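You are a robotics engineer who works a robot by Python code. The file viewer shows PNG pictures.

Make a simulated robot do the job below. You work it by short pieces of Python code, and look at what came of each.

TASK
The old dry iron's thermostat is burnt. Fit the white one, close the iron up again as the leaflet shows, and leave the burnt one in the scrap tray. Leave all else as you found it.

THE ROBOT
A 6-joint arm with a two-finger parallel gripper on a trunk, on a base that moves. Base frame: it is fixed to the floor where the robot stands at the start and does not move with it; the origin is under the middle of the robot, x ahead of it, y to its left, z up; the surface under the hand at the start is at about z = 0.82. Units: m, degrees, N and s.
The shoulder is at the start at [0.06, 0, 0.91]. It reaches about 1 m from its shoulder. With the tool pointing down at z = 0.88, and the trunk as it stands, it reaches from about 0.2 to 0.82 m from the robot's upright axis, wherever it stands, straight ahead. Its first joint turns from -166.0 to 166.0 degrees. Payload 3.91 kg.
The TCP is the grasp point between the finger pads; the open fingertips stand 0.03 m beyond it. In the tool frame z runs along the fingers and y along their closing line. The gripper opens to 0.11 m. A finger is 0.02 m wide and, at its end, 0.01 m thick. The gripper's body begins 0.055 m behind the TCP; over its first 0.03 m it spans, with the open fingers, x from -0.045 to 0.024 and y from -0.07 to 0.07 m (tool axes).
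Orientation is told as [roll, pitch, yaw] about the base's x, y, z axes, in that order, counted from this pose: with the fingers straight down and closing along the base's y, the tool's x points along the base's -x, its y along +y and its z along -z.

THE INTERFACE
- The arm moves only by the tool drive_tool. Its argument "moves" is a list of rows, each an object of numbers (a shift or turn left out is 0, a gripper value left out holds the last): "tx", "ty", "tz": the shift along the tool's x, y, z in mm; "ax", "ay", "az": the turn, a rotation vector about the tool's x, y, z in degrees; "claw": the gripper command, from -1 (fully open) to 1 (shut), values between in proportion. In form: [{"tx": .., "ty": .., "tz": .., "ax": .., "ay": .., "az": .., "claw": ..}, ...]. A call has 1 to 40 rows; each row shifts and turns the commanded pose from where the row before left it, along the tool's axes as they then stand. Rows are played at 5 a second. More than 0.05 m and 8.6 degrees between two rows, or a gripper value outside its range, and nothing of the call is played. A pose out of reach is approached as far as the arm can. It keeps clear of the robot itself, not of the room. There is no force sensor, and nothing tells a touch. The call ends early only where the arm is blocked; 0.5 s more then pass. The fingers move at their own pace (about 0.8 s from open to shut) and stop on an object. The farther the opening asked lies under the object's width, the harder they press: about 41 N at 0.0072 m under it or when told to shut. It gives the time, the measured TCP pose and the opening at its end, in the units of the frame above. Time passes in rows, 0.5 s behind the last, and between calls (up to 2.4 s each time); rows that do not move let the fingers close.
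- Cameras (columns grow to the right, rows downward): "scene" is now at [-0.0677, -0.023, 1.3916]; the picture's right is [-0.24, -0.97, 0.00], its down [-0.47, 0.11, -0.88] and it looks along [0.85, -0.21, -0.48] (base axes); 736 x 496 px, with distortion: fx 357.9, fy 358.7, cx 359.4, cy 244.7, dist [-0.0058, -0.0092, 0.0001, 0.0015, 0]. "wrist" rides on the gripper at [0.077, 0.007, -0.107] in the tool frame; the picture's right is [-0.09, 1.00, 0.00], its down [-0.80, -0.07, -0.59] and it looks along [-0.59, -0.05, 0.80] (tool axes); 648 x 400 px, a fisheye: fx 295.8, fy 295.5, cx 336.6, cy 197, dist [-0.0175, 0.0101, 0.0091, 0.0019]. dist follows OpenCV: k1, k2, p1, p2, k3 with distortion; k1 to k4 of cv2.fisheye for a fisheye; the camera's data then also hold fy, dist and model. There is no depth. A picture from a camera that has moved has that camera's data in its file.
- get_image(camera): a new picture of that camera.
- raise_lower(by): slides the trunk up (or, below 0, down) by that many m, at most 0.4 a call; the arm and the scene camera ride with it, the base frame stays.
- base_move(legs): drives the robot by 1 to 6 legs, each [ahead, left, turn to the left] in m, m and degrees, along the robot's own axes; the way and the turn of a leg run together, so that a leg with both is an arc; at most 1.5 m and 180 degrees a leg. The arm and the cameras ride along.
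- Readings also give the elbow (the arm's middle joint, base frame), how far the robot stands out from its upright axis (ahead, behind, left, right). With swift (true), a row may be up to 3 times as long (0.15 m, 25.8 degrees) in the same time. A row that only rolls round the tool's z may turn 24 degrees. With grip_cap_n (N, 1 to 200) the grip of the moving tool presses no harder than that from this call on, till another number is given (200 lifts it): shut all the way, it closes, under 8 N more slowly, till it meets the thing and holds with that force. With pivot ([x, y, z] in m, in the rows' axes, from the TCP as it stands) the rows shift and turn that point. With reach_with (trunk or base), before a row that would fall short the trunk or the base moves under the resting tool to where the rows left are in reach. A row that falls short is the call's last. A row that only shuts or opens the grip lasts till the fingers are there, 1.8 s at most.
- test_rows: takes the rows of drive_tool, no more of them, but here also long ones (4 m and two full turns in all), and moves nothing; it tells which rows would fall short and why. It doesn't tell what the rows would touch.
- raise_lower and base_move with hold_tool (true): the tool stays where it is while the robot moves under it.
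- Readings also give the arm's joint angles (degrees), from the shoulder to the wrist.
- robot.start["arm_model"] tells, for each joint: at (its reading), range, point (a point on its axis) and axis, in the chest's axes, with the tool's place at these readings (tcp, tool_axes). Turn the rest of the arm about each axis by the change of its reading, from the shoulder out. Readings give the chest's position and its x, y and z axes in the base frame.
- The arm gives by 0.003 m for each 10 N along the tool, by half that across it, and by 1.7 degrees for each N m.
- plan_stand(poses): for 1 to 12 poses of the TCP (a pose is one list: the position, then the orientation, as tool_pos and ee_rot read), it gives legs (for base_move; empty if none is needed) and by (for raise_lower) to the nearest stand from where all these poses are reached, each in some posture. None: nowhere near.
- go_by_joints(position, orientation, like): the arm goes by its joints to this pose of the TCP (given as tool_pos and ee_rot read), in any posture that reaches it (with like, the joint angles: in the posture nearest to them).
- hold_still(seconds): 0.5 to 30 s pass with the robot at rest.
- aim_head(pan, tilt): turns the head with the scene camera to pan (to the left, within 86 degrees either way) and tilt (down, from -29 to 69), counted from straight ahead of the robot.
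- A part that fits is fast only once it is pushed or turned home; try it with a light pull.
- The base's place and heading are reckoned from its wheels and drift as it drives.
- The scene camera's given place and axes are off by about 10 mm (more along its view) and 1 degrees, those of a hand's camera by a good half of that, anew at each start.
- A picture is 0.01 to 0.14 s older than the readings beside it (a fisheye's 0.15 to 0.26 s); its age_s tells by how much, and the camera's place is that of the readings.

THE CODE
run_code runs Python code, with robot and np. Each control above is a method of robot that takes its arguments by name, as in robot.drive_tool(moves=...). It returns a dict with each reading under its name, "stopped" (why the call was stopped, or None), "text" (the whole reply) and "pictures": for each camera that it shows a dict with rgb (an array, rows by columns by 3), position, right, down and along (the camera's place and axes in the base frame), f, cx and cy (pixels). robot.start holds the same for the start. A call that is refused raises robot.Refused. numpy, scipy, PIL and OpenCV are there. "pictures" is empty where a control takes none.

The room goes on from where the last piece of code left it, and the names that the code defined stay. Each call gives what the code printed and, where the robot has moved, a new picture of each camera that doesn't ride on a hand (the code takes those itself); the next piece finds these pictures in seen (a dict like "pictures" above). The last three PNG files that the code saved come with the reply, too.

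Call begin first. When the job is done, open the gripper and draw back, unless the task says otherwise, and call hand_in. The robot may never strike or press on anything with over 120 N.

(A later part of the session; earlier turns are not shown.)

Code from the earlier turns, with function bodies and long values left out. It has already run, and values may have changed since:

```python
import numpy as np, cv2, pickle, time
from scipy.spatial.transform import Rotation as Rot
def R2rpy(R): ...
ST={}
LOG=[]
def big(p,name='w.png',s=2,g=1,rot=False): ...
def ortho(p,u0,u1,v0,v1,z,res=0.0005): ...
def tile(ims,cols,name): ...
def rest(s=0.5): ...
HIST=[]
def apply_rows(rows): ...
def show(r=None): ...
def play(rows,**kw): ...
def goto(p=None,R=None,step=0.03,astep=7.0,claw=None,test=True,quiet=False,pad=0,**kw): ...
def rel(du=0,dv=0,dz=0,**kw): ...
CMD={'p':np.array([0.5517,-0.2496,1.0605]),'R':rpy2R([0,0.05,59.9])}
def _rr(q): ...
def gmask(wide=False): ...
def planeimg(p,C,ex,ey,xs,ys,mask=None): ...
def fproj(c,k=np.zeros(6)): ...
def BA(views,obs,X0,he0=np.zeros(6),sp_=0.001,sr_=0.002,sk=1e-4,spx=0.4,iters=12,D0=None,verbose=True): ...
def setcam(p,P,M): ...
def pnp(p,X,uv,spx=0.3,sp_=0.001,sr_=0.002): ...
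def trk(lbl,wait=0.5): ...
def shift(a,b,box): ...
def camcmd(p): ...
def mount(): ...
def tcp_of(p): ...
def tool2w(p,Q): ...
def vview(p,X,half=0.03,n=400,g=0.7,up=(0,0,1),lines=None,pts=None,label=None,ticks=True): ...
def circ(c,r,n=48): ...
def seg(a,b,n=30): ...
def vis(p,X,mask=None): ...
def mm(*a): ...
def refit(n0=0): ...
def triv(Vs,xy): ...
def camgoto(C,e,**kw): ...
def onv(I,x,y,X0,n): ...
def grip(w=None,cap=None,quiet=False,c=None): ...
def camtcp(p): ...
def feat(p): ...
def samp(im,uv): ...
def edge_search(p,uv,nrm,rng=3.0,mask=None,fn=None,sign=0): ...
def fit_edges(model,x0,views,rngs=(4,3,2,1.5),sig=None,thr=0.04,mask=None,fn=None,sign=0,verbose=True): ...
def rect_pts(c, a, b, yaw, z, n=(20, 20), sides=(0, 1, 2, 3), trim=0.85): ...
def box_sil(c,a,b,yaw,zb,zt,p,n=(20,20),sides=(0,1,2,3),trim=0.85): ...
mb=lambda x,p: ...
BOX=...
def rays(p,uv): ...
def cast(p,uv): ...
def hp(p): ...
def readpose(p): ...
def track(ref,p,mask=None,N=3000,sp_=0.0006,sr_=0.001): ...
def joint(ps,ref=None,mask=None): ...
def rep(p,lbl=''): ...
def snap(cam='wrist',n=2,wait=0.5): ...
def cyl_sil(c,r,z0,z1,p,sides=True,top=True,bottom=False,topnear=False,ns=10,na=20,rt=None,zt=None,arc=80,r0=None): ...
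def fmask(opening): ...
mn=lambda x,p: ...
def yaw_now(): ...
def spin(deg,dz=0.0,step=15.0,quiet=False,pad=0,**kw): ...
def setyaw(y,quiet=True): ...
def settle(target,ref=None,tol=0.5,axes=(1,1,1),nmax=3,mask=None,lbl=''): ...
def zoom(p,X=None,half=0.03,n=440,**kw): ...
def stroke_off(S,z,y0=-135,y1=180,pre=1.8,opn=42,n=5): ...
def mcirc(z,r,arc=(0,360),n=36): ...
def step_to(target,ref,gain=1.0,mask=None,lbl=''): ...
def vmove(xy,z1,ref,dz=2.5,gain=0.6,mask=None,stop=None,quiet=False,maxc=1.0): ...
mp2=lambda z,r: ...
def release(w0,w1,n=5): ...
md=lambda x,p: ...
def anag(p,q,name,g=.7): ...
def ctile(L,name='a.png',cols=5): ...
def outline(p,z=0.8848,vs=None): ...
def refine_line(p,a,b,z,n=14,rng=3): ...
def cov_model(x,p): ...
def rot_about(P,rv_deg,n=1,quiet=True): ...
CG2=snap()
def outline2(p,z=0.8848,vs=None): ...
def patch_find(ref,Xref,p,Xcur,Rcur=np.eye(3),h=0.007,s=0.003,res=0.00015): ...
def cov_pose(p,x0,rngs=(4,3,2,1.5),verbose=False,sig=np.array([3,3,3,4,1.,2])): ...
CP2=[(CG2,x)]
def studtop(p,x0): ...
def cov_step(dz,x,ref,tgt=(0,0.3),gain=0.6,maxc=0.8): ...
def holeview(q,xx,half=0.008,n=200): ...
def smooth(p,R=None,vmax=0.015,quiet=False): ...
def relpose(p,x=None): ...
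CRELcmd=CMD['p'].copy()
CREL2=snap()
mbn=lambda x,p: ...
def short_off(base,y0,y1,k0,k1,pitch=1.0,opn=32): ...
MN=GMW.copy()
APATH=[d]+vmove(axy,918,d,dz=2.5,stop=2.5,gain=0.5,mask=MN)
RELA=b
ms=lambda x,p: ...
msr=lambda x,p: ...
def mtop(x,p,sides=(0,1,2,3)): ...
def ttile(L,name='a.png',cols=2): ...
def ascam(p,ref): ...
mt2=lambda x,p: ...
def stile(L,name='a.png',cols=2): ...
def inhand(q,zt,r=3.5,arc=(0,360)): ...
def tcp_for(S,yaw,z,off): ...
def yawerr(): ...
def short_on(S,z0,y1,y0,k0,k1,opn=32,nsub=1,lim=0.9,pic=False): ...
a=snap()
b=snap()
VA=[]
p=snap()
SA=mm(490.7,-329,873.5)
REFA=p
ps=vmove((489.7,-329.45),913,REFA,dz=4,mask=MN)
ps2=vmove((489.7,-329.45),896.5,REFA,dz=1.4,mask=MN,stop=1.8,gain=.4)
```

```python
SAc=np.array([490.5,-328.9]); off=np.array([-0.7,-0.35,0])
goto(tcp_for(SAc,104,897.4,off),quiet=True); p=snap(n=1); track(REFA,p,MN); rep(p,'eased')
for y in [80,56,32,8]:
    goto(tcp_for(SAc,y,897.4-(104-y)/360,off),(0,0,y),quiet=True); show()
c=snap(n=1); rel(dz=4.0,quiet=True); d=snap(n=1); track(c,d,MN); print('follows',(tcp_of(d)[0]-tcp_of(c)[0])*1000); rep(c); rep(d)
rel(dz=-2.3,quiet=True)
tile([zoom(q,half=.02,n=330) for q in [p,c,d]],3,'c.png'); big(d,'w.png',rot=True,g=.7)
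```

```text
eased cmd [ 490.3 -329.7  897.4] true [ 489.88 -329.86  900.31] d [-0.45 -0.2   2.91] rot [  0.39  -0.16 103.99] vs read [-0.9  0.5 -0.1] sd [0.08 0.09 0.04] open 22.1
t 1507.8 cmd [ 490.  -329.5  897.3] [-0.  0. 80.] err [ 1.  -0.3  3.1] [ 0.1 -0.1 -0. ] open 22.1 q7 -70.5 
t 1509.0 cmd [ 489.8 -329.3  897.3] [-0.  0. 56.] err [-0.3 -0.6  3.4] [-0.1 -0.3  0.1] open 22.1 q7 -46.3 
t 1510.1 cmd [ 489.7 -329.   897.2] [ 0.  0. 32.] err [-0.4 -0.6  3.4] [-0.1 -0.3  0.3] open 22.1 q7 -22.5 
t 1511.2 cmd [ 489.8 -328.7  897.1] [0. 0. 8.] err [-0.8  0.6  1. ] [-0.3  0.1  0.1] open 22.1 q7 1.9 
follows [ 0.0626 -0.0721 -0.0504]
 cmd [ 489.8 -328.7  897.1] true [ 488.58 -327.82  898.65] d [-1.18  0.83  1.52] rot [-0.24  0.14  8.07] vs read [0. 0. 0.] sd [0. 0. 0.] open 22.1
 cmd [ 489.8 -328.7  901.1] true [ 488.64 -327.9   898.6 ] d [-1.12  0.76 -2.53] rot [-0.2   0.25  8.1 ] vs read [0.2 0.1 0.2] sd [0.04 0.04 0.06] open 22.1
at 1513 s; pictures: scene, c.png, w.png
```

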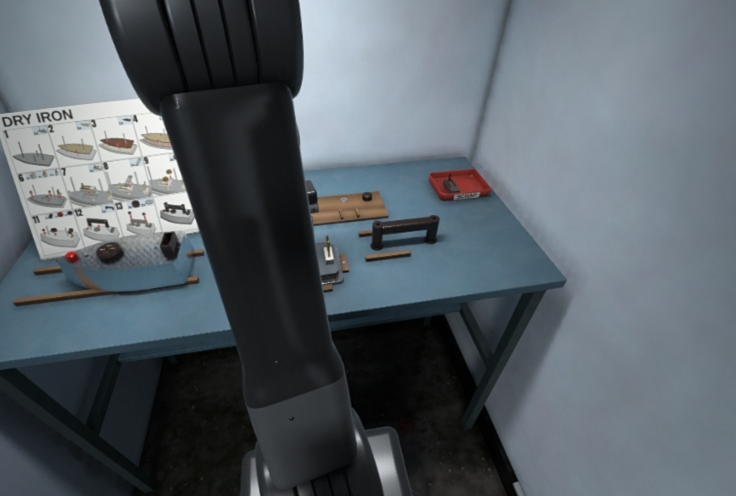

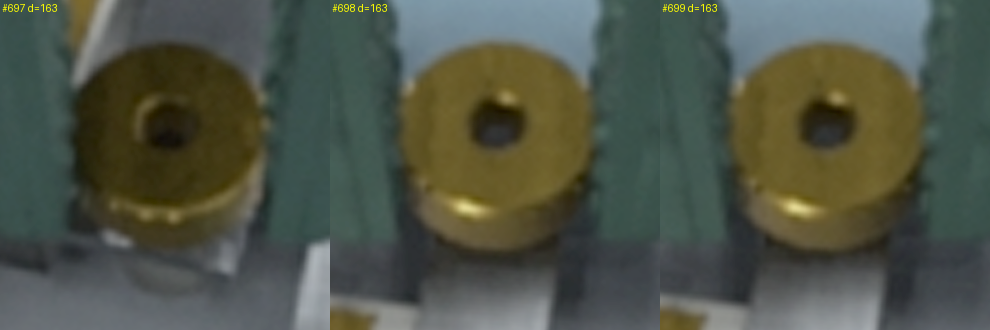

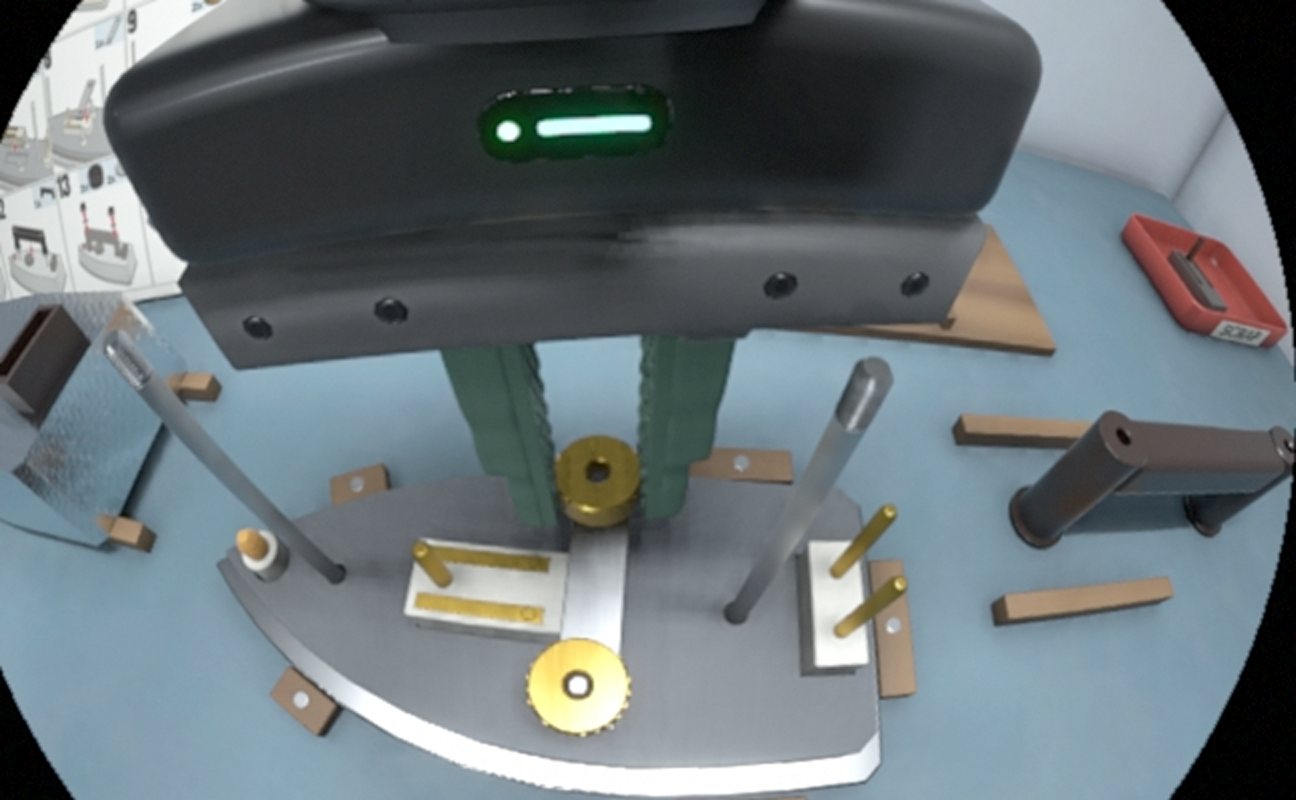

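```python
def rebase(n=3,thr=0.0):
    e=np.mean([np.array(h[0] if False else 0) for h in []] or [0])
print(HIST[-1])
grip(32,quiet=True)
ERRS=[]
def freeerr():
    ERRS.append(ST['p']-CMD['p']); 
def short_on(S,z0,y1,y0,k0,k1,opn=32,nsub=1,lim=0.9,pic=False):
    out=[]
    for k in range(k0,k1):
        z=z0-k*(y1-y0)/360
        freeerr(); setyaw(y1); freeerr()
        if len(ERRS)>=6:
            m=np.mean(ERRS[-6:],0); m=np.where(np.abs(m)>0.0006,m,0); CMD['p']=CMD['p']+m; ERRS[:]=[e-m for e in ERRS[-6:]]
            if m.any(): print('  rebase',np.round(m*1000,1))
        goto(mm(S[0],S[1],z),quiet=True); freeerr(); grip(0,quiet=True); o=ST['open']; e=[yawerr()]
        if pic: out.append(snap(n=1))
        tight=False
        for i in range(nsub):
            spin(-(y1-y0)/nsub,dz=-(y1-y0)/360/nsub,step=20 if nsub==1 else 10,quiet=True,pad=1); e.append(yawerr())
            if pic: out.append(snap(n=1))
            if abs(e[-1])>lim: tight=True; break
        print(k,'open %.1f'%(o*1000),'yaw lag',np.round(e,2),'err',np.round((ST['p']-CMD['p'])*1000,1),'z %.1f'%(ST['p'][2]*1000))
        if tight: return True,k,out
        grip(opn,quiet=True)
    return False,k,out
r=short_on((490.2,-328.6),901.4,104,8,1,4); show()
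PA3=snap(); tile([zoom(PA3,half=.02)],1,'c.png')
```

```text
(array([ 0.4898, -0.3287,  0.8988]), array([[-0.9903, -0.1392, -0.    ],
       [-0.1392,  0.9903, -0.    ],
       [-0.    ,  0.    , -1.    ]]), array([ 0.489 , -0.3281,  0.8981]), array([[-0.99  , -0.1409, -0.003 ],
       [-0.1409,  0.99  , -0.0039],
       [ 0.0035, -0.0035, -1.    ]]), {'stopped': None, 'text': "time: 1512.9\ntool_pos: [0.5889, 0.0014, 0.8981]\nee_rot: [-0.2, 0.2, 42.1]\nopening: 0.0221\njoint angles: [-10.9, 25.2, 0.0, 93.3, -0.2, 61.7, 1.7]\nelbow: [0.3294, -0.1558, 1.3216]\njoints allow a turn about the tool's z of: [170.0, -170.0]\ntrunk travel left (down, up): [-0.325, 0.215]\nrobot x, y, heading: [0.1854, -0.2787, 32.8]\nstands out: [0.542, 0.28, 0.28, 0.28]\nchest position: [0.1823, -0.2808, 0.9096]\nchest axes: [[0.8402, 0.5423, -0.0007], [-0.5423, 0.8402, -0.0001], [0.0005, 0.0005, 1.0]]\nhead pan, tilt: [-9.9, 42.0]", 'time': 1512.9, 'tool_pos': [0.5889, 0.0014, 0.8981], 'ee_rot': [-0.2, 0.2, 42.1], 'opening': 0.0221, 'joint angles': [-10.9, 25.2, 0.0, 93.3, -0.2, 61.7, 1.7], 'elbow': [0.3294, -0.1558, 1.3216], "joints allow a turn about the tool's z of": [170.0, -170.0], 'trunk travel left (down, up)': [-0.325, 0.215], 'robot x, y, heading': [0.1854, -0.2787, 32.8], 'stands out': [0.542, 0.28, 0.28, 0.28], 'chest position': [0.1823, -0.2808, 0.9096], 'chest axes': [[0.8402, 0.5423, -0.0007], [-0.5423, 0.8402, -0.0001], [0.0005, 0.0005, 1.0]], 'head pan, tilt': [-9.9, 42.0], 'pictures': {}})
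1 open 22.0 yaw lag [-0.2 -0. ] err [0.8 1.1 2.8] z 903.7
2 open 22.1 yaw lag [-0.2 -0.1] err [0.5 0.8 3.2] z 903.8
  rebase [0.  0.  2.6]
3 open 22.3 yaw lag [-0.2 -0.3] err [-0.2 -0.1 -0.8] z 899.5
t 1532.2 cmd [ 490.2 -328.6  900.3] [0. 0. 8.] err [-1.  -0.7  1.5] [0.1 0.1 0.3] open 32.5 q7 1.2
at 1533 s; pictures: scene, c.png
```

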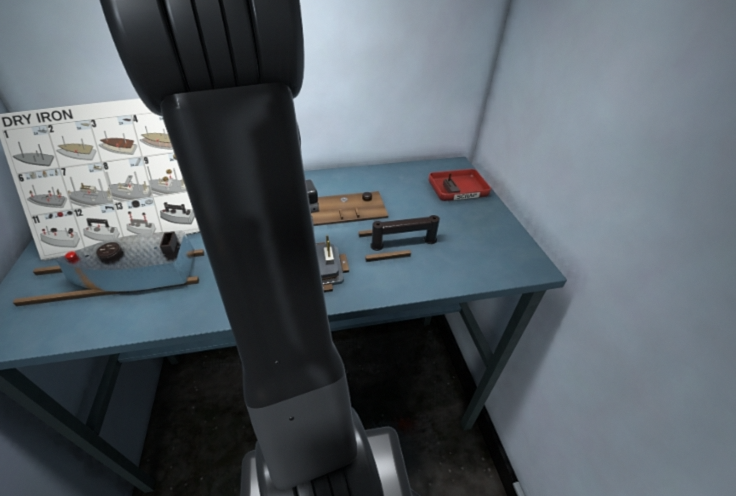

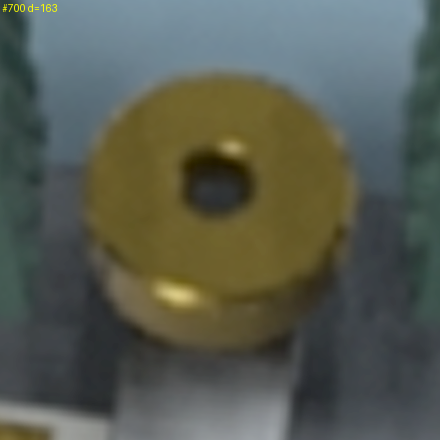

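```python
r=short_on((490.2,-328.6),901.4,104,8,4,14); show()
p=snap(); track(PA3,p,MN); rep(p); rep(PA3)
tile([vview(q,mm(490,-328.6,876),half=.02,n=440) for q in [PA3,p]],2,'c.png')
```

```text
rebase [-0.6  0.   0. ]
4 open 22.1 yaw lag [-0.3  0.1] err [-0.4  0.2  0.1] z 900.2
  rebase [0.  0.  0.8]
5 open 22.1 yaw lag [-0.2 -0.3] err [-0.5  0.4 -2. ] z 897.8
6 open 21.8 yaw lag [-0.2  0.1] err [-0.2 -0.4 -0.1] z 899.4
  rebase [0.6 0.  0. ]
7 open 22.2 yaw lag [0.  0.2] err [-1.4  0.6  0. ] z 899.3
8 open 22.4 yaw lag [ 0.  -0.1] err [ 1.1  0.7 -0.8] z 898.2
  rebase [-0.9  0.   0. ]
9 open 22.3 yaw lag [0.1 0. ] err [-0.3  0.2  1.1] z 899.8
  rebase [0.  0.7 0. ]
10 open 22.1 yaw lag [ 0.  -0.1] err [-0.2  1.   2.5] z 901.0
  rebase [0.  0.  0.9]
11 open 21.9 yaw lag [-0.3  0.1] err [-0.4  0.4  0.5] z 898.7
12 open 22.2 yaw lag [-0.1 -0.1] err [-0.8  0.1  0.8] z 898.7
13 open 22.3 yaw lag [-0.1  0. ] err [-1.1  0.3  0.9] z 898.6
t 1594.4 cmd [ 490.2 -328.6  897.7] [0. 0. 8.] err [-1.1 -0.7  2.6] [0.1 0.  0.3] open 32.5 q7 1.3 
 cmd [ 490.2 -328.6  897.7] true [ 489.75 -330.26  900.6 ] d [-0.45 -1.66  2.93] rot [-0.    0.06  8.18] vs read [-0.3 -0.3  0.4] sd [0.04 0.05 0.07] open 32.5
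 cmd [ 490.2 -328.6  900.3] true [ 489.46 -329.05  901.19] d [-0.74 -0.45  0.86] rot [0.07 0.11 8.29] vs read [0. 0. 0.] sd [0. 0. 0.] open 32.5
at 1595 s; pictures: scene, c.png
```

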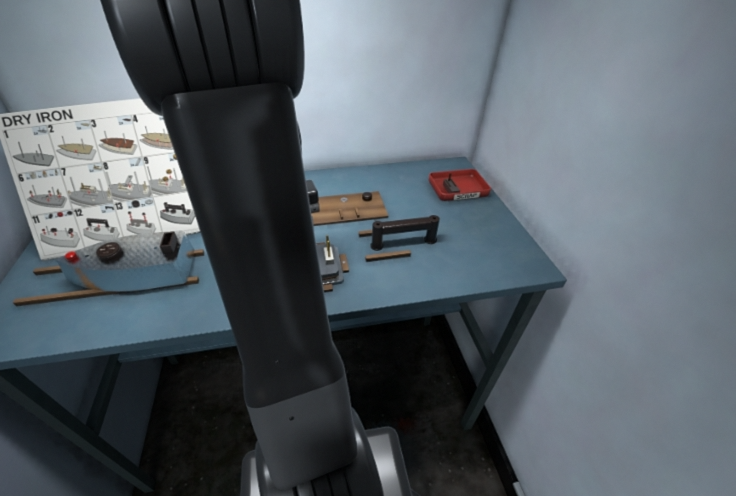

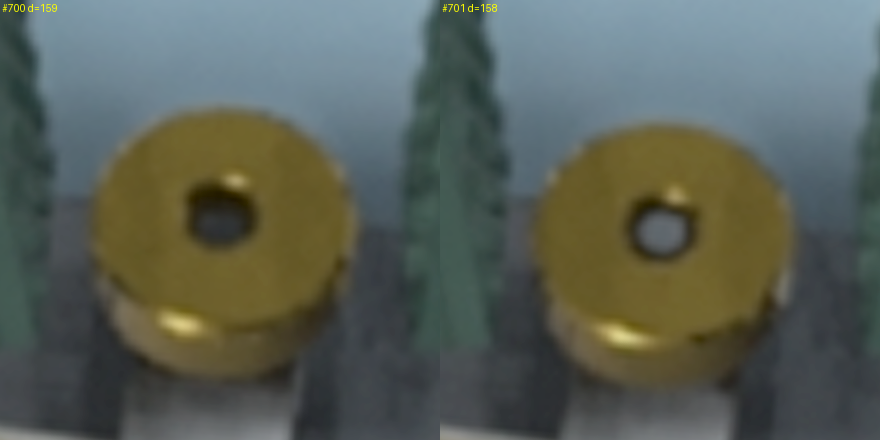

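```python
r=short_on((490.2,-328.6),901.4,104,8,14,15,nsub=6,pic=True,lim=0.95); show(); ims=[zoom(q,half=.015,n=260) for q in r[2]]
if not r[0]:
    r=short_on((490.2,-328.6),901.4,104,8,15,16,nsub=12,pic=True,lim=0.95); show(); ims+=[zoom(q,half=.015,n=260) for q in r[2]]
print(r[:2])
tile(ims,5,'c.png')
```

```text
rebase [ 0.  -0.7  1.1]
14 open 22.3 yaw lag [-0.1 -0.2 -0.3  0.  -0.3 -0.3 -0.3] err [-0.3  0.3  0.9] z 898.3
t 1606.8 cmd [ 490.2 -328.6  897.4] [0. 0. 8.] err [-1.2  1.4  1.4] [-0.1 -0.1  0.3] open 32.1 q7 1.5 
15 open 22.0 yaw lag [-0.2 -0.5 -0.4 -0.5 -0.7 -0.4 -0.5 -0.5 -0.7 -0.4 -0.6 -0.7 -0.7] err [-1.   0.6  0.6] z 897.7
t 1623.2 cmd [ 490.2 -328.6  897.1] [0. 0. 8.] err [ 0.1 -1.9  1.2] [ 0.2  0.3 -0.1] open 32.1 q7 1.4 
(False, 15)
at 1623 s; pictures: scene, c.png
```

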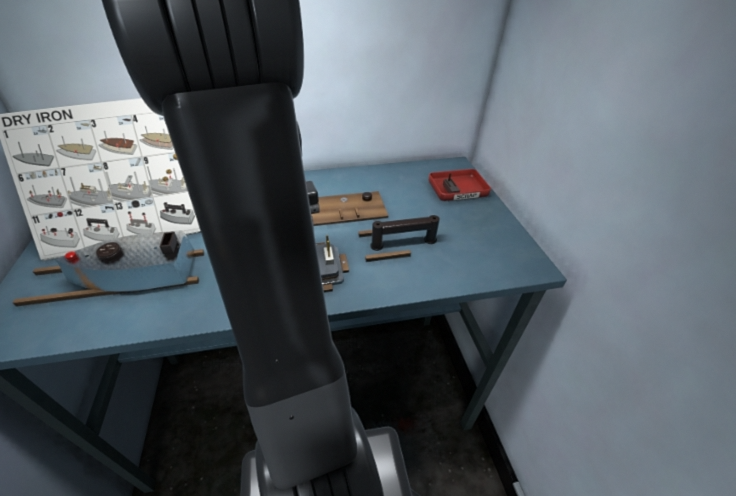

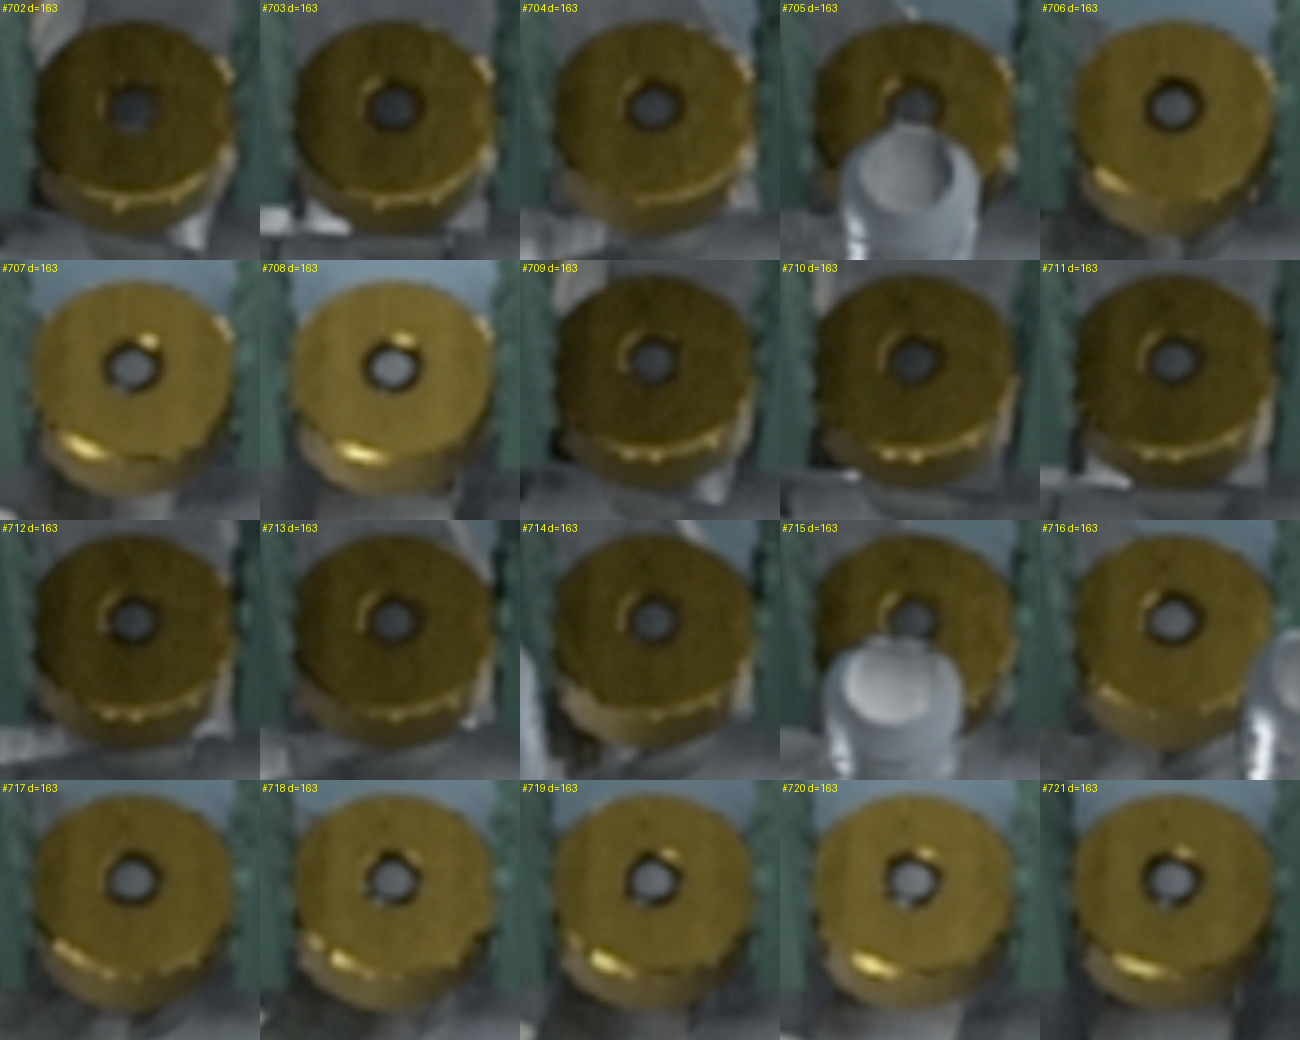

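```python
setyaw(104); freeerr(); goto(mm(490.2,-328.6,896.8),quiet=True); o0=snap(n=2); grip(0,quiet=True); ps=[snap(n=2)]
for i in range(6):
    spin(-5,step=5,quiet=True,pad=1); ps.append(snap(n=2)); print(round(yawerr(),2),round(ST['open']*1000,1))
    if yawerr()<-1.15: break
spin(0.8,quiet=True,pad=1); grip(32,quiet=True); setyaw(104); o1=snap(n=2); track(o0,o1,MN)
tile([zoom(q,half=.015,n=330) for q in ps]+[vview(q,mm(490,-328.6,872),half=.015,n=330) for q in (o0,o1)],3,'c.png')
```

```text
-0.4 21.7
-0.1 21.6
-0.3 21.6
-0.4 21.6
-0.1 21.6
-0.3 21.6
at 1635 s; pictures: scene, c.png
```

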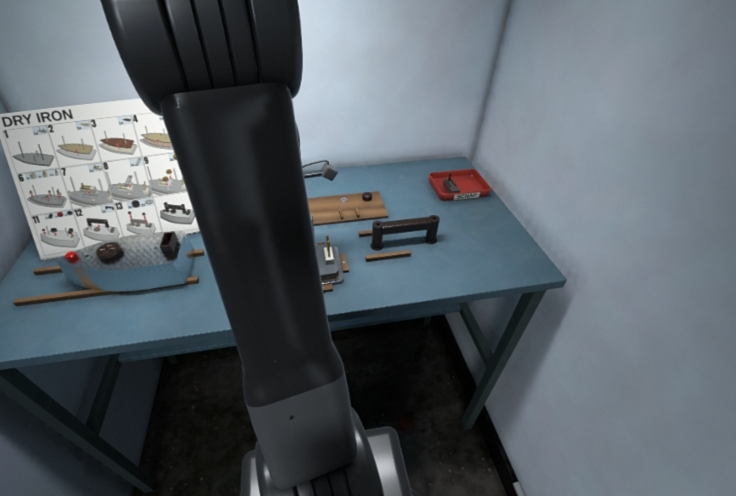

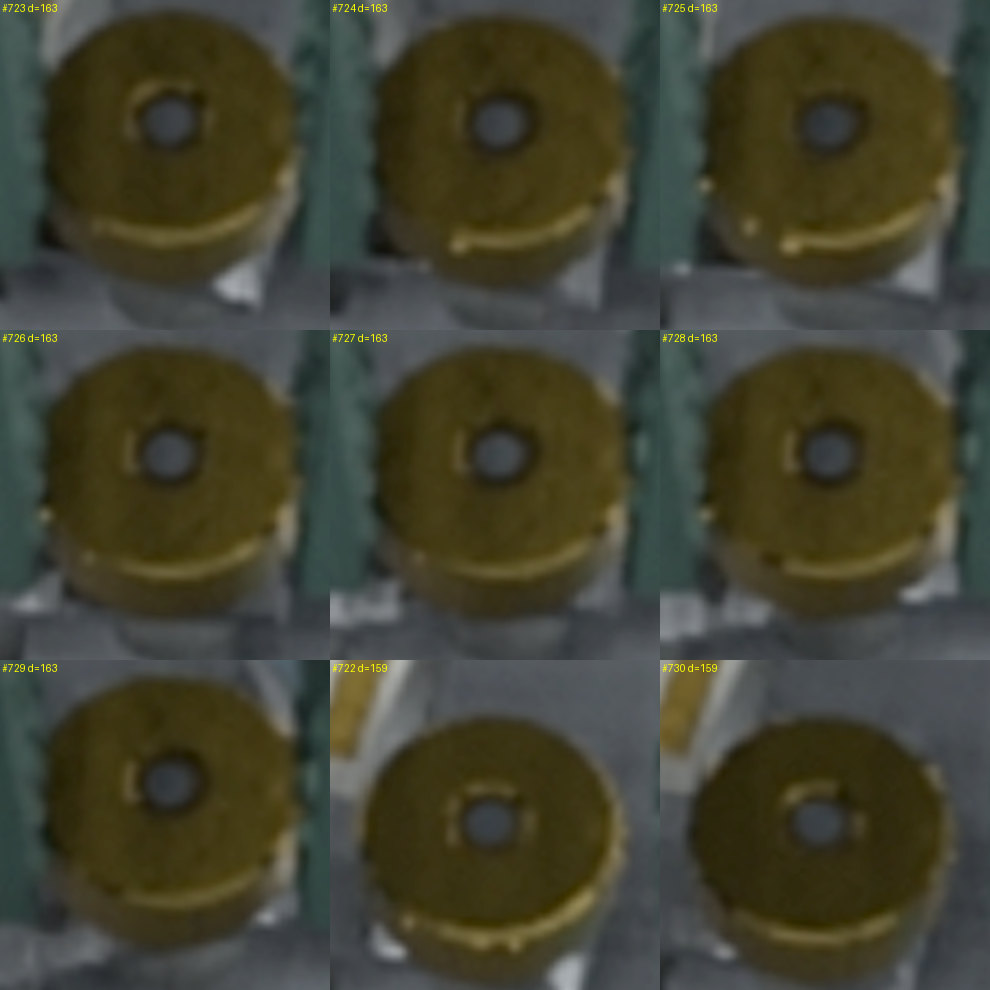

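```python
def fine_on(n,step=6,lim=0.85,mask=None,dzp=1.0):
    mask=MN if mask is None else mask
    ps=[snap(n=2)]; lag=0; lags=[]
    for i in range(n):
        spin(-step,dz=-step/360*dzp,step=step,quiet=True,pad=1); q=snap(n=2); track(ps[-1],q,mask)
        dR=Rot.from_matrix(tcp_of(ps[-1])[1].T@tcp_of(q)[1]).as_rotvec(); lag+=step-np.degrees(dR[2]); ps.append(q); lags.append(lag)
        print(i,'lag(pic) %.2f'%lag,'lag(read) %.2f'%-yawerr(),'open %.1f'%(ST['open']*1000))
        if lag>lim: break
    return ps
goto(mm(490.2,-328.6,896.8),quiet=True); grip(0,quiet=True); print(yawerr())
ps=fine_on(15)
tile([zoom(q,half=.015,n=330) for q in ps],4,'c.png')
```

```text
-0.1996500710667064
0 lag(pic) 0.00 lag(read) 0.20 open 21.8
1 lag(pic) 0.40 lag(read) 0.50 open 21.8
2 lag(pic) 0.28 lag(read) 0.50 open 21.8
3 lag(pic) 0.29 lag(read) 0.40 open 21.8
4 lag(pic) 0.22 lag(read) 0.20 open 21.8
5 lag(pic) 0.60 lag(read) 0.80 open 21.9
6 lag(pic) 0.44 lag(read) 0.60 open 22.1
7 lag(pic) 0.42 lag(read) 0.60 open 22.3
8 lag(pic) 0.28 lag(read) 0.40 open 22.5
9 lag(pic) 0.16 lag(read) 0.30 open 21.9
10 lag(pic) 0.49 lag(read) 0.60 open 21.9
11 lag(pic) 0.58 lag(read) 0.70 open 22.1
12 lag(pic) 0.50 lag(read) 0.70 open 22.3
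13 lag(pic) 0.20 lag(read) 0.40 open 22.1
14 lag(pic) 0.07 lag(read) 0.20 open 21.9
at 1652 s; pictures: scene, c.png
```

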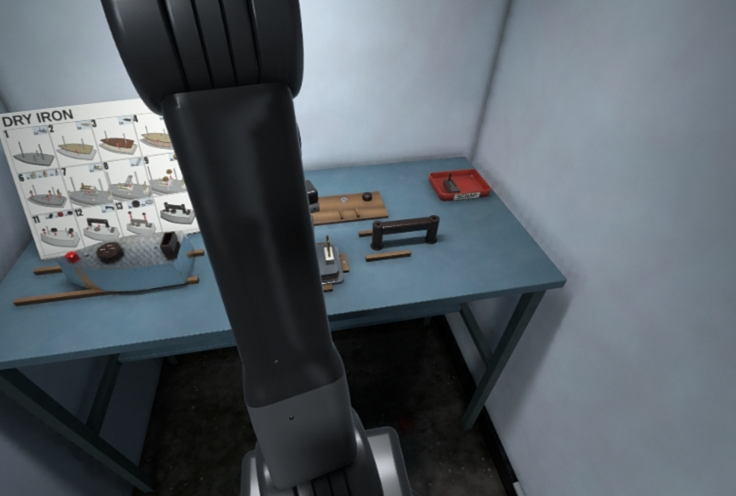

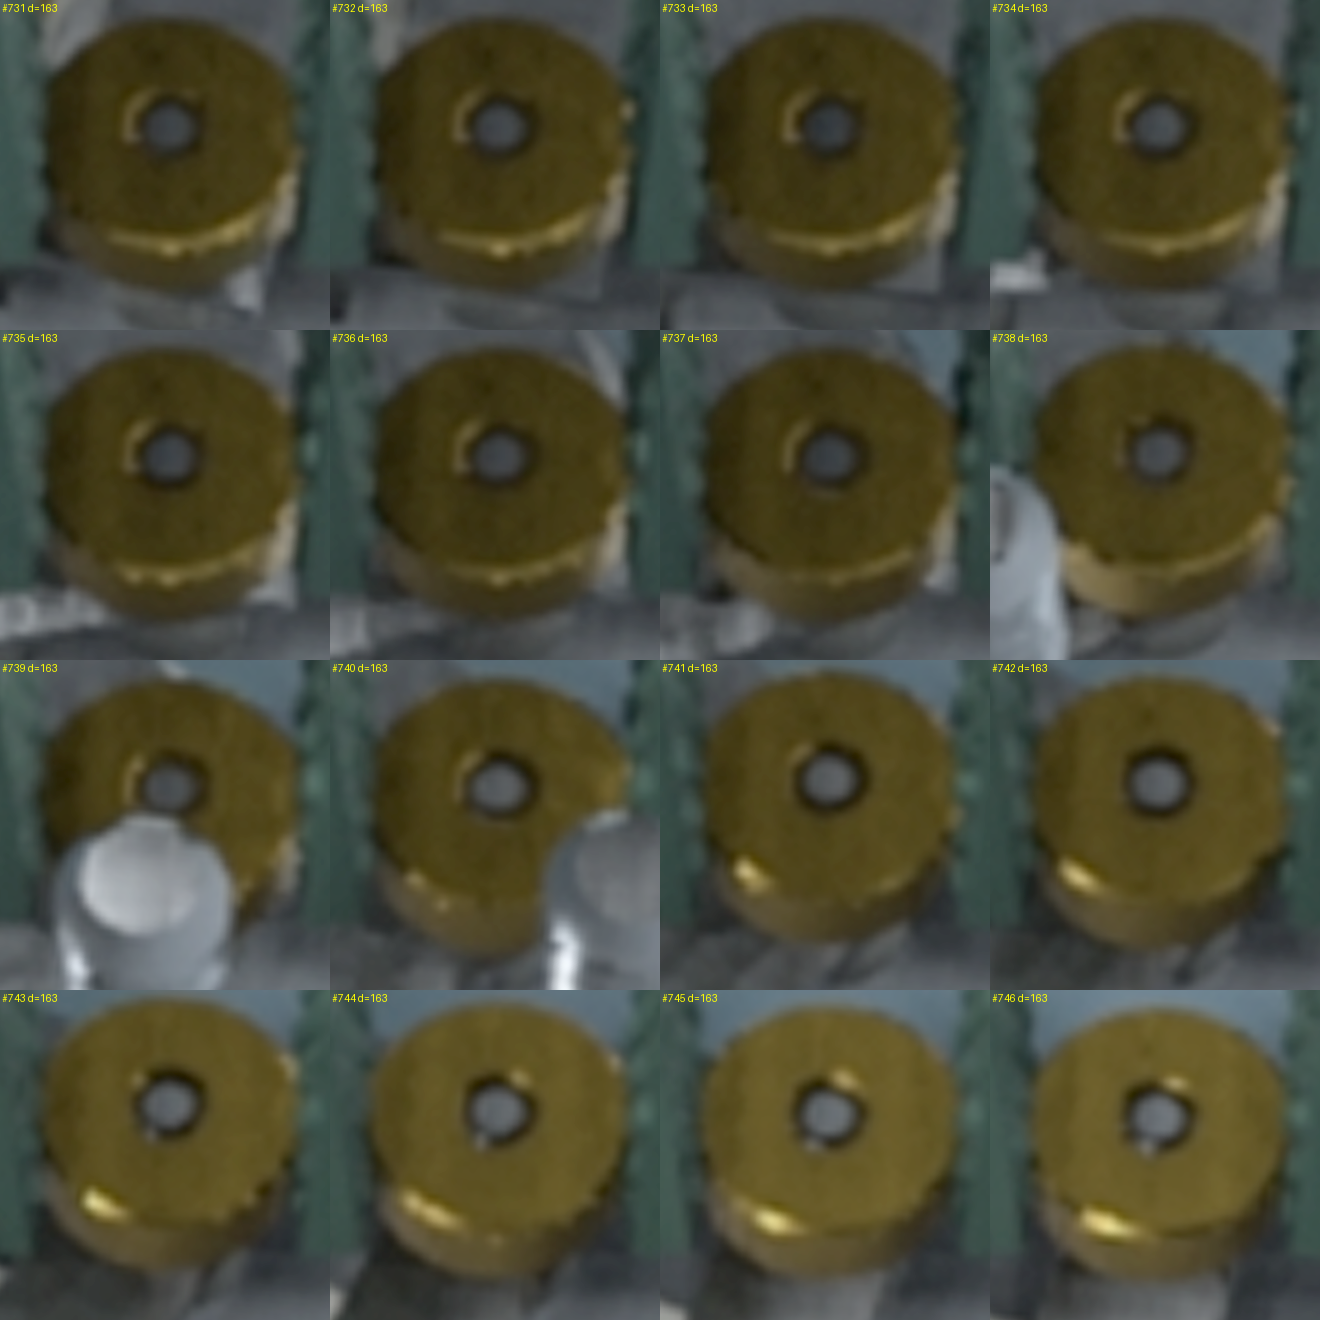

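```python
grip(32,quiet=True); AT=snap(); 
goto(mm(490.2,-328.6,930),quiet=True,step=.01); goto(mm(490.2,-328.6,1000),quiet=True)
setyaw(90); goto(mm(434.4,-328.3,1000),quiet=True); setyaw(160)
goto(mm(434.4,-328.3,930),quiet=True,step=.015); freeerr(); goto(mm(434.4,-328.3,905),quiet=True,step=.008); show()
p=snap(); print(inhand(p,tcp_of(p)[0][2]*1000-875.5,r=11.7,arc=(130,230)))
tile([zoom(p,half=.025),zoom(AT,half=.025)],2,'c.png')
```

```text
t 1662.2 cmd [ 434.4 -328.3  905. ] [  0.   0. 160.] err [-1.6 -0.7  0.3] [-0.1  0.3 -0.1] open 31.7 q7 -148.8 
fit [ 434.99 -328.62   11.56  875.5 ] sd [0.27 0.15 0.25 0.01] n/med [(36, 0.13)]
[ 1.3579 -1.2962 29.6181]
at 1663 s; pictures: scene, c.png
```

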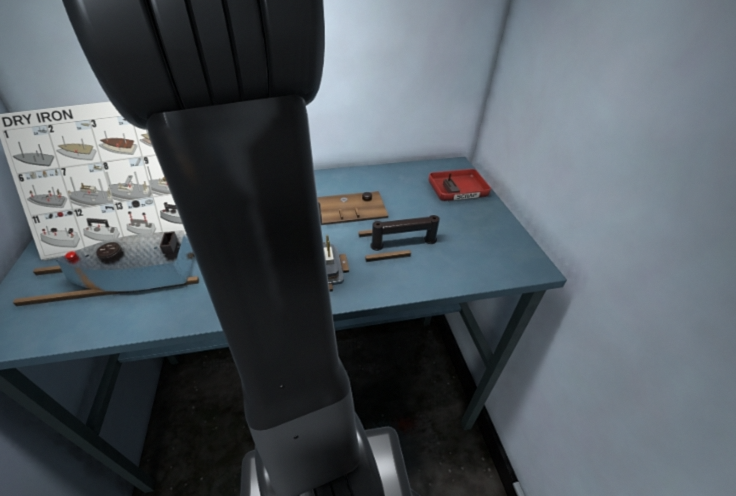

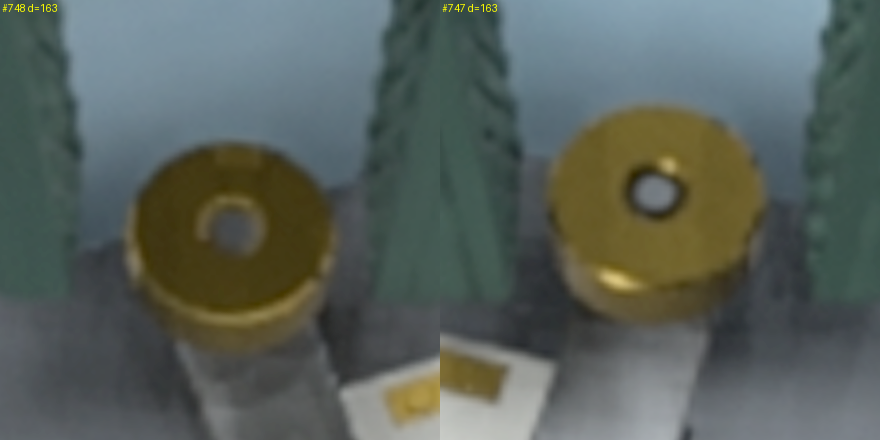

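```python
goto(mm(435.3,-328.0,897.5),quiet=True,step=.004); o0=snap(); grip(0); 
ps=fine_on(7,step=6,lim=1.2,dzp=0)
spin(0.5,quiet=True); grip(32,quiet=True); setyaw(160); o1=snap(); track(o0,o1,MN)
tile([zoom(q,half=.015,n=260) for q in ps]+[vview(q,mm(434.8,-328.4,872),half=.015,n=260) for q in (o0,o1)],5,'c.png')
```

```text
t 1664.6 cmd [ 435.3 -328.   897.5] [  0.   0. 160.] err [ 0.8  0.4 -0.5] [-0.1  0.3 -0.1] open 21.8 q7 -148.8 
0 lag(pic) 0.92 lag(read) 0.90 open 21.9
1 lag(pic) 0.53 lag(read) 0.60 open 22.3
2 lag(pic) 0.35 lag(read) 0.30 open 22.3
3 lag(pic) 0.18 lag(read) 0.30 open 22.0
4 lag(pic) 0.47 lag(read) 0.40 open 21.9
5 lag(pic) 0.73 lag(read) 0.70 open 21.9
6 lag(pic) 0.61 lag(read) 0.60 open 22.2
at 1675 s; pictures: scene, c.png
```

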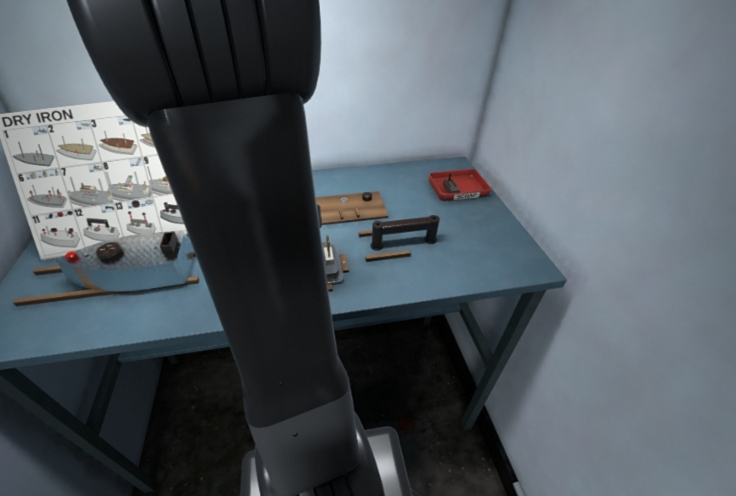

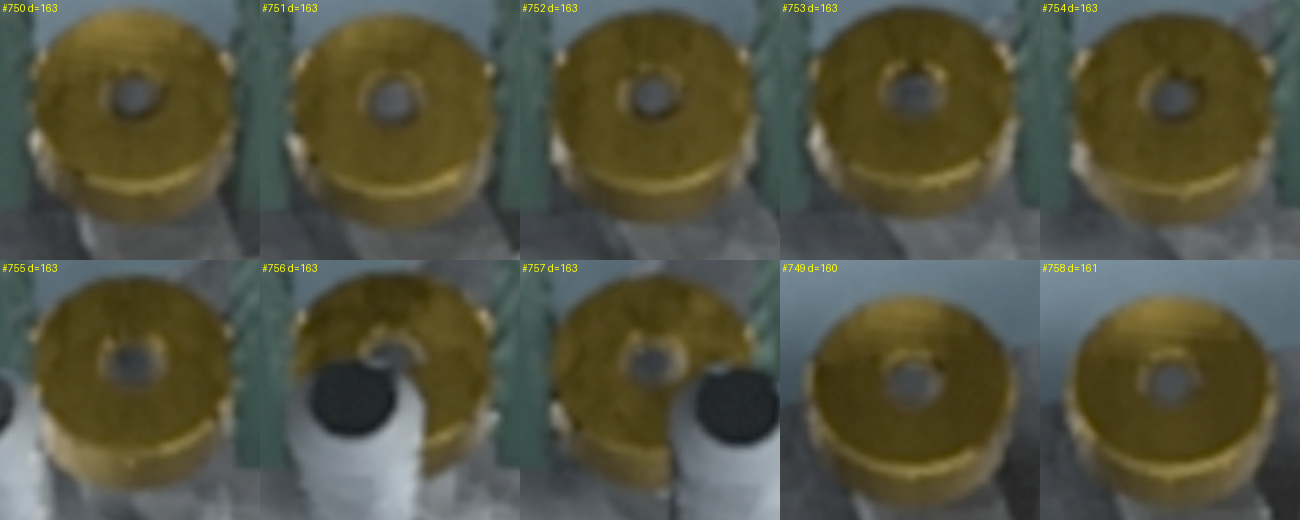

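```python
smooth(mm(435,-328,1012),vmax=0.02,quiet=True)
goto(mm(462,-270,1012),(0,0,89.2),claw=-1); p=snap(); IN1=p
big(p,'w.png',rot=True,g=.7)
for nm in ['CREL','CREL2','CG2']:
    q=globals()[nm]; print(nm,q['id'],np.round(tcp_of(q)[0]*1000,2),np.round(R2rpy(tcp_of(q)[1]),2),q['open'])
print(CRELcmd)
for q,x in CP2: print(q['id'],np.round(tcp_of(q)[0]*1000,1),np.round(R2rpy(tcp_of(q)[1]),1),np.round(x,2),round(q['open']*1000,1))
big(CREL2,'w2.png',rot=True,g=.7); big(CG2,'w3.png',rot=True,g=.7)
```

```text
t 1679.6 cmd [ 462. -270. 1012.] [ 0.   0.  89.2] err [ 0.  -0.1  1.8] [ 0.   0.2 -0.2] open 109.9 q7 -70.8 
CREL 366 [510.44   8.08 909.81] [-0.02  0.21 89.18] 0.1099
CREL2 367 [510.28   8.   943.26] [ 0.    0.18 89.23] 0.1099
CG2 317 [ 462.22 -304.32  904.  ] [-0.17  0.05 89.25] 0.0996
[0.51   0.008  0.9115]
317 [ 462.2 -304.3  904. ] [-0.2  0.  89.3] [ 0.    0.   -0.    0.    0.02  0.01] 99.6
318 [ 462.3 -304.1  904.7] [-0.1 -0.  89.2] [ 0.01  0.17  0.72  0.08  0.13 -0.02] 99.6
319 [ 462.2 -303.9  907.2] [-0.1  0.  89.2] [-0.05  0.47  3.19  0.07  0.1  -0.02] 99.6
320 [ 462.1 -304.6  910.4] [-0.2  0.  89.2] [-0.14 -0.26  6.37  0.03  0.02 -0.04] 99.6
321 [ 462.1 -304.5  912.6] [-0.1  0.  89.2] [-0.15 -0.19  8.53 -0.04  0.04 -0.03] 99.6
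322 [ 462.  -305.   915.7] [-0.2  0.  89.2] [-0.23 -0.62 11.65 -0.07 -0.02 -0.05] 99.5
323 [ 462.7 -303.9  918.5] [-0.1  0.1 89.2] [ 0.46  0.46 14.46 -0.08  0.02 -0.08] 99.5
324 [ 461.9 -304.7  921.7] [-0.2  0.1 89.2] [-0.3  -0.31 17.67 -0.04 -0.01 -0.07] 99.5
325 [ 461.9 -304.2  923.3] [-0.2  0.1 89.2] [-0.31  0.16 19.22 -0.03 -0.07 -0.08] 99.5
326 [ 461.8 -303.9  928. ] [-0.2  0.1 89.2] [-0.4   0.46 23.9   0.   -0.1  -0.06] 99.5
327 [ 461.7 -304.5  931.4] [-0.3  0.1 89.2] [-0.49 -0.16 27.38  0.03 -0.18 -0.08] 99.5
328 [ 461.7 -305.1  935. ] [-0.3  0.1 89.2] [-0.49 -0.26 30.65 -1.41 -0.07 -0.08] 99.5
330 [ 461.8 -303.5  938.2] [-0.2  0.1 89.2] [-0.42  1.24 33.83 -1.2   0.01 -0.1 ] 99.5
331 [ 461.7 -303.4  939.4] [-0.3  0.1 89.2] [-0.45  1.18 35.07 -1.06  0.   -0.08] 99.5
332 [ 462.2 -304.3  942. ] [-0.2  0.1 89.1] [-0.01  0.4  37.67 -1.03  0.03 -0.12] 99.5
333 [ 461.6 -304.4  945.2] [-0.3  0.1 89.1] [-0.54  0.27 40.86 -1.04  0.01 -0.11] 99.5
334 [ 462.6 -304.4  947.6] [-0.3  0.1 89.1] [ 0.42  0.15 43.32 -1.05  0.04 -0.12] 99.5
335 [ 461.7 -303.8  950.3] [-0.3  0.1 89.2] [-0.48  0.88 45.93 -1.02  0.05 -0.1 ] 99.5
336 [ 461.6 -304.6  952.6] [-0.3  0.1 89.2] [-0.53  0.1  48.25 -0.96  0.01 -0.1 ] 99.5
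337 [ 461.7 -303.9  955.8] [-0.3  0.1 89.1] [-0.39  0.78 51.43 -0.96  0.07 -0.14] 99.5
338 [ 462.4 -303.3  958.3] [-0.3  0.1 89.1] [ 0.31  1.28 53.98 -0.97  0.08 -0.15] 99.5
339 [ 461.6 -303.5  961. ] [-0.3  0.1 89.1] [-0.47  1.13 56.69 -0.95  0.01 -0.16] 99.5
340 [ 461.5 -304.3  963.9] [-0.3  0.1 89.1] [-0.63  0.36 59.61 -0.96 -0.07 -0.12] 99.5
341 [ 461.4 -304.6  965.1] [-0.4  0.1 89.1] [-0.71  0.09 60.81 -0.97 -0.09 -0.11] 99.5
342 [ 461.5 -304.6  967.2] [-0.4  0.1 89.1] [-0.66  0.12 62.84 -1.14 -0.08 -0.15] 99.5
343 [ 461.3 -304.3  970.8] [-0.4  0.1 89.1] [-0.82  0.31 66.4  -1.17 -0.13 -0.19] 99.5
344 [ 462.1 -304.1  973.2] [-0.4  0.1 89.1] [-0.07  0.67 68.85 -1.18 -0.11 -0.18] 99.5
345 [ 461.6 -303.6  975.9] [-0.3  0.1 89.1] [-0.54  1.1  71.5  -1.14 -0.05 -0.16] 99.5
346 [ 461.3 -303.3  977.7] [-0.4  0.  89.1] [-0.81  1.42 73.3  -1.14 -0.13 -0.13] 99.5
347 [ 462.2 -304.5  980.4] [-0.3  0.1 89.1] [ 0.    0.18 76.03 -1.14 -0.1  -0.17] 99.5
348 [ 462.2 -303.8  982.9] [-0.4  0.1 89.1] [ 0.08  0.97 78.48 -1.21 -0.14 -0.21] 99.5
349 [ 462.7 -304.4  993.4] [-0.3  0.1 89.1] [ 0.56  0.26 89.05 -1.2  -0.1  -0.2 ] 99.5
350 [ 461.4 -303.6 1002.7] [-0.4  0.1 89.1] [-0.81  1.16 98.3  -1.2  -0.18 -0.22] 99.5
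351 [ 462.5 -304.1 1013.9] [-0.3  0.1 89.1] [  0.35   0.56 109.52  -1.16  -0.08  -0.22] 99.5
352 [ 461.9 -303.2 1024.5] [-0.4  0.1 89.1] [ -0.19   1.59 120.05  -1.12  -0.13  -0.14] 99.5
353 [ 462.6 -303.  1034.7] [-0.4  0.  89.2] [  0.41   1.72 130.36  -1.24  -0.14  -0.14] 99.5
354 [ 462.5 -303.8 1045.8] [-0.4  0.1 89.2] [  0.36   0.86 141.42  -1.18  -0.15  -0.12] 99.5
355 [ 462.7 -304.8 1056.6] [-0.3  0.1 89.2] [  0.53  -0.09 152.3   -1.25  -0.09  -0.09] 99.5
at 1680 s; pictures: scene, w.png, w2.png, w3.png
```

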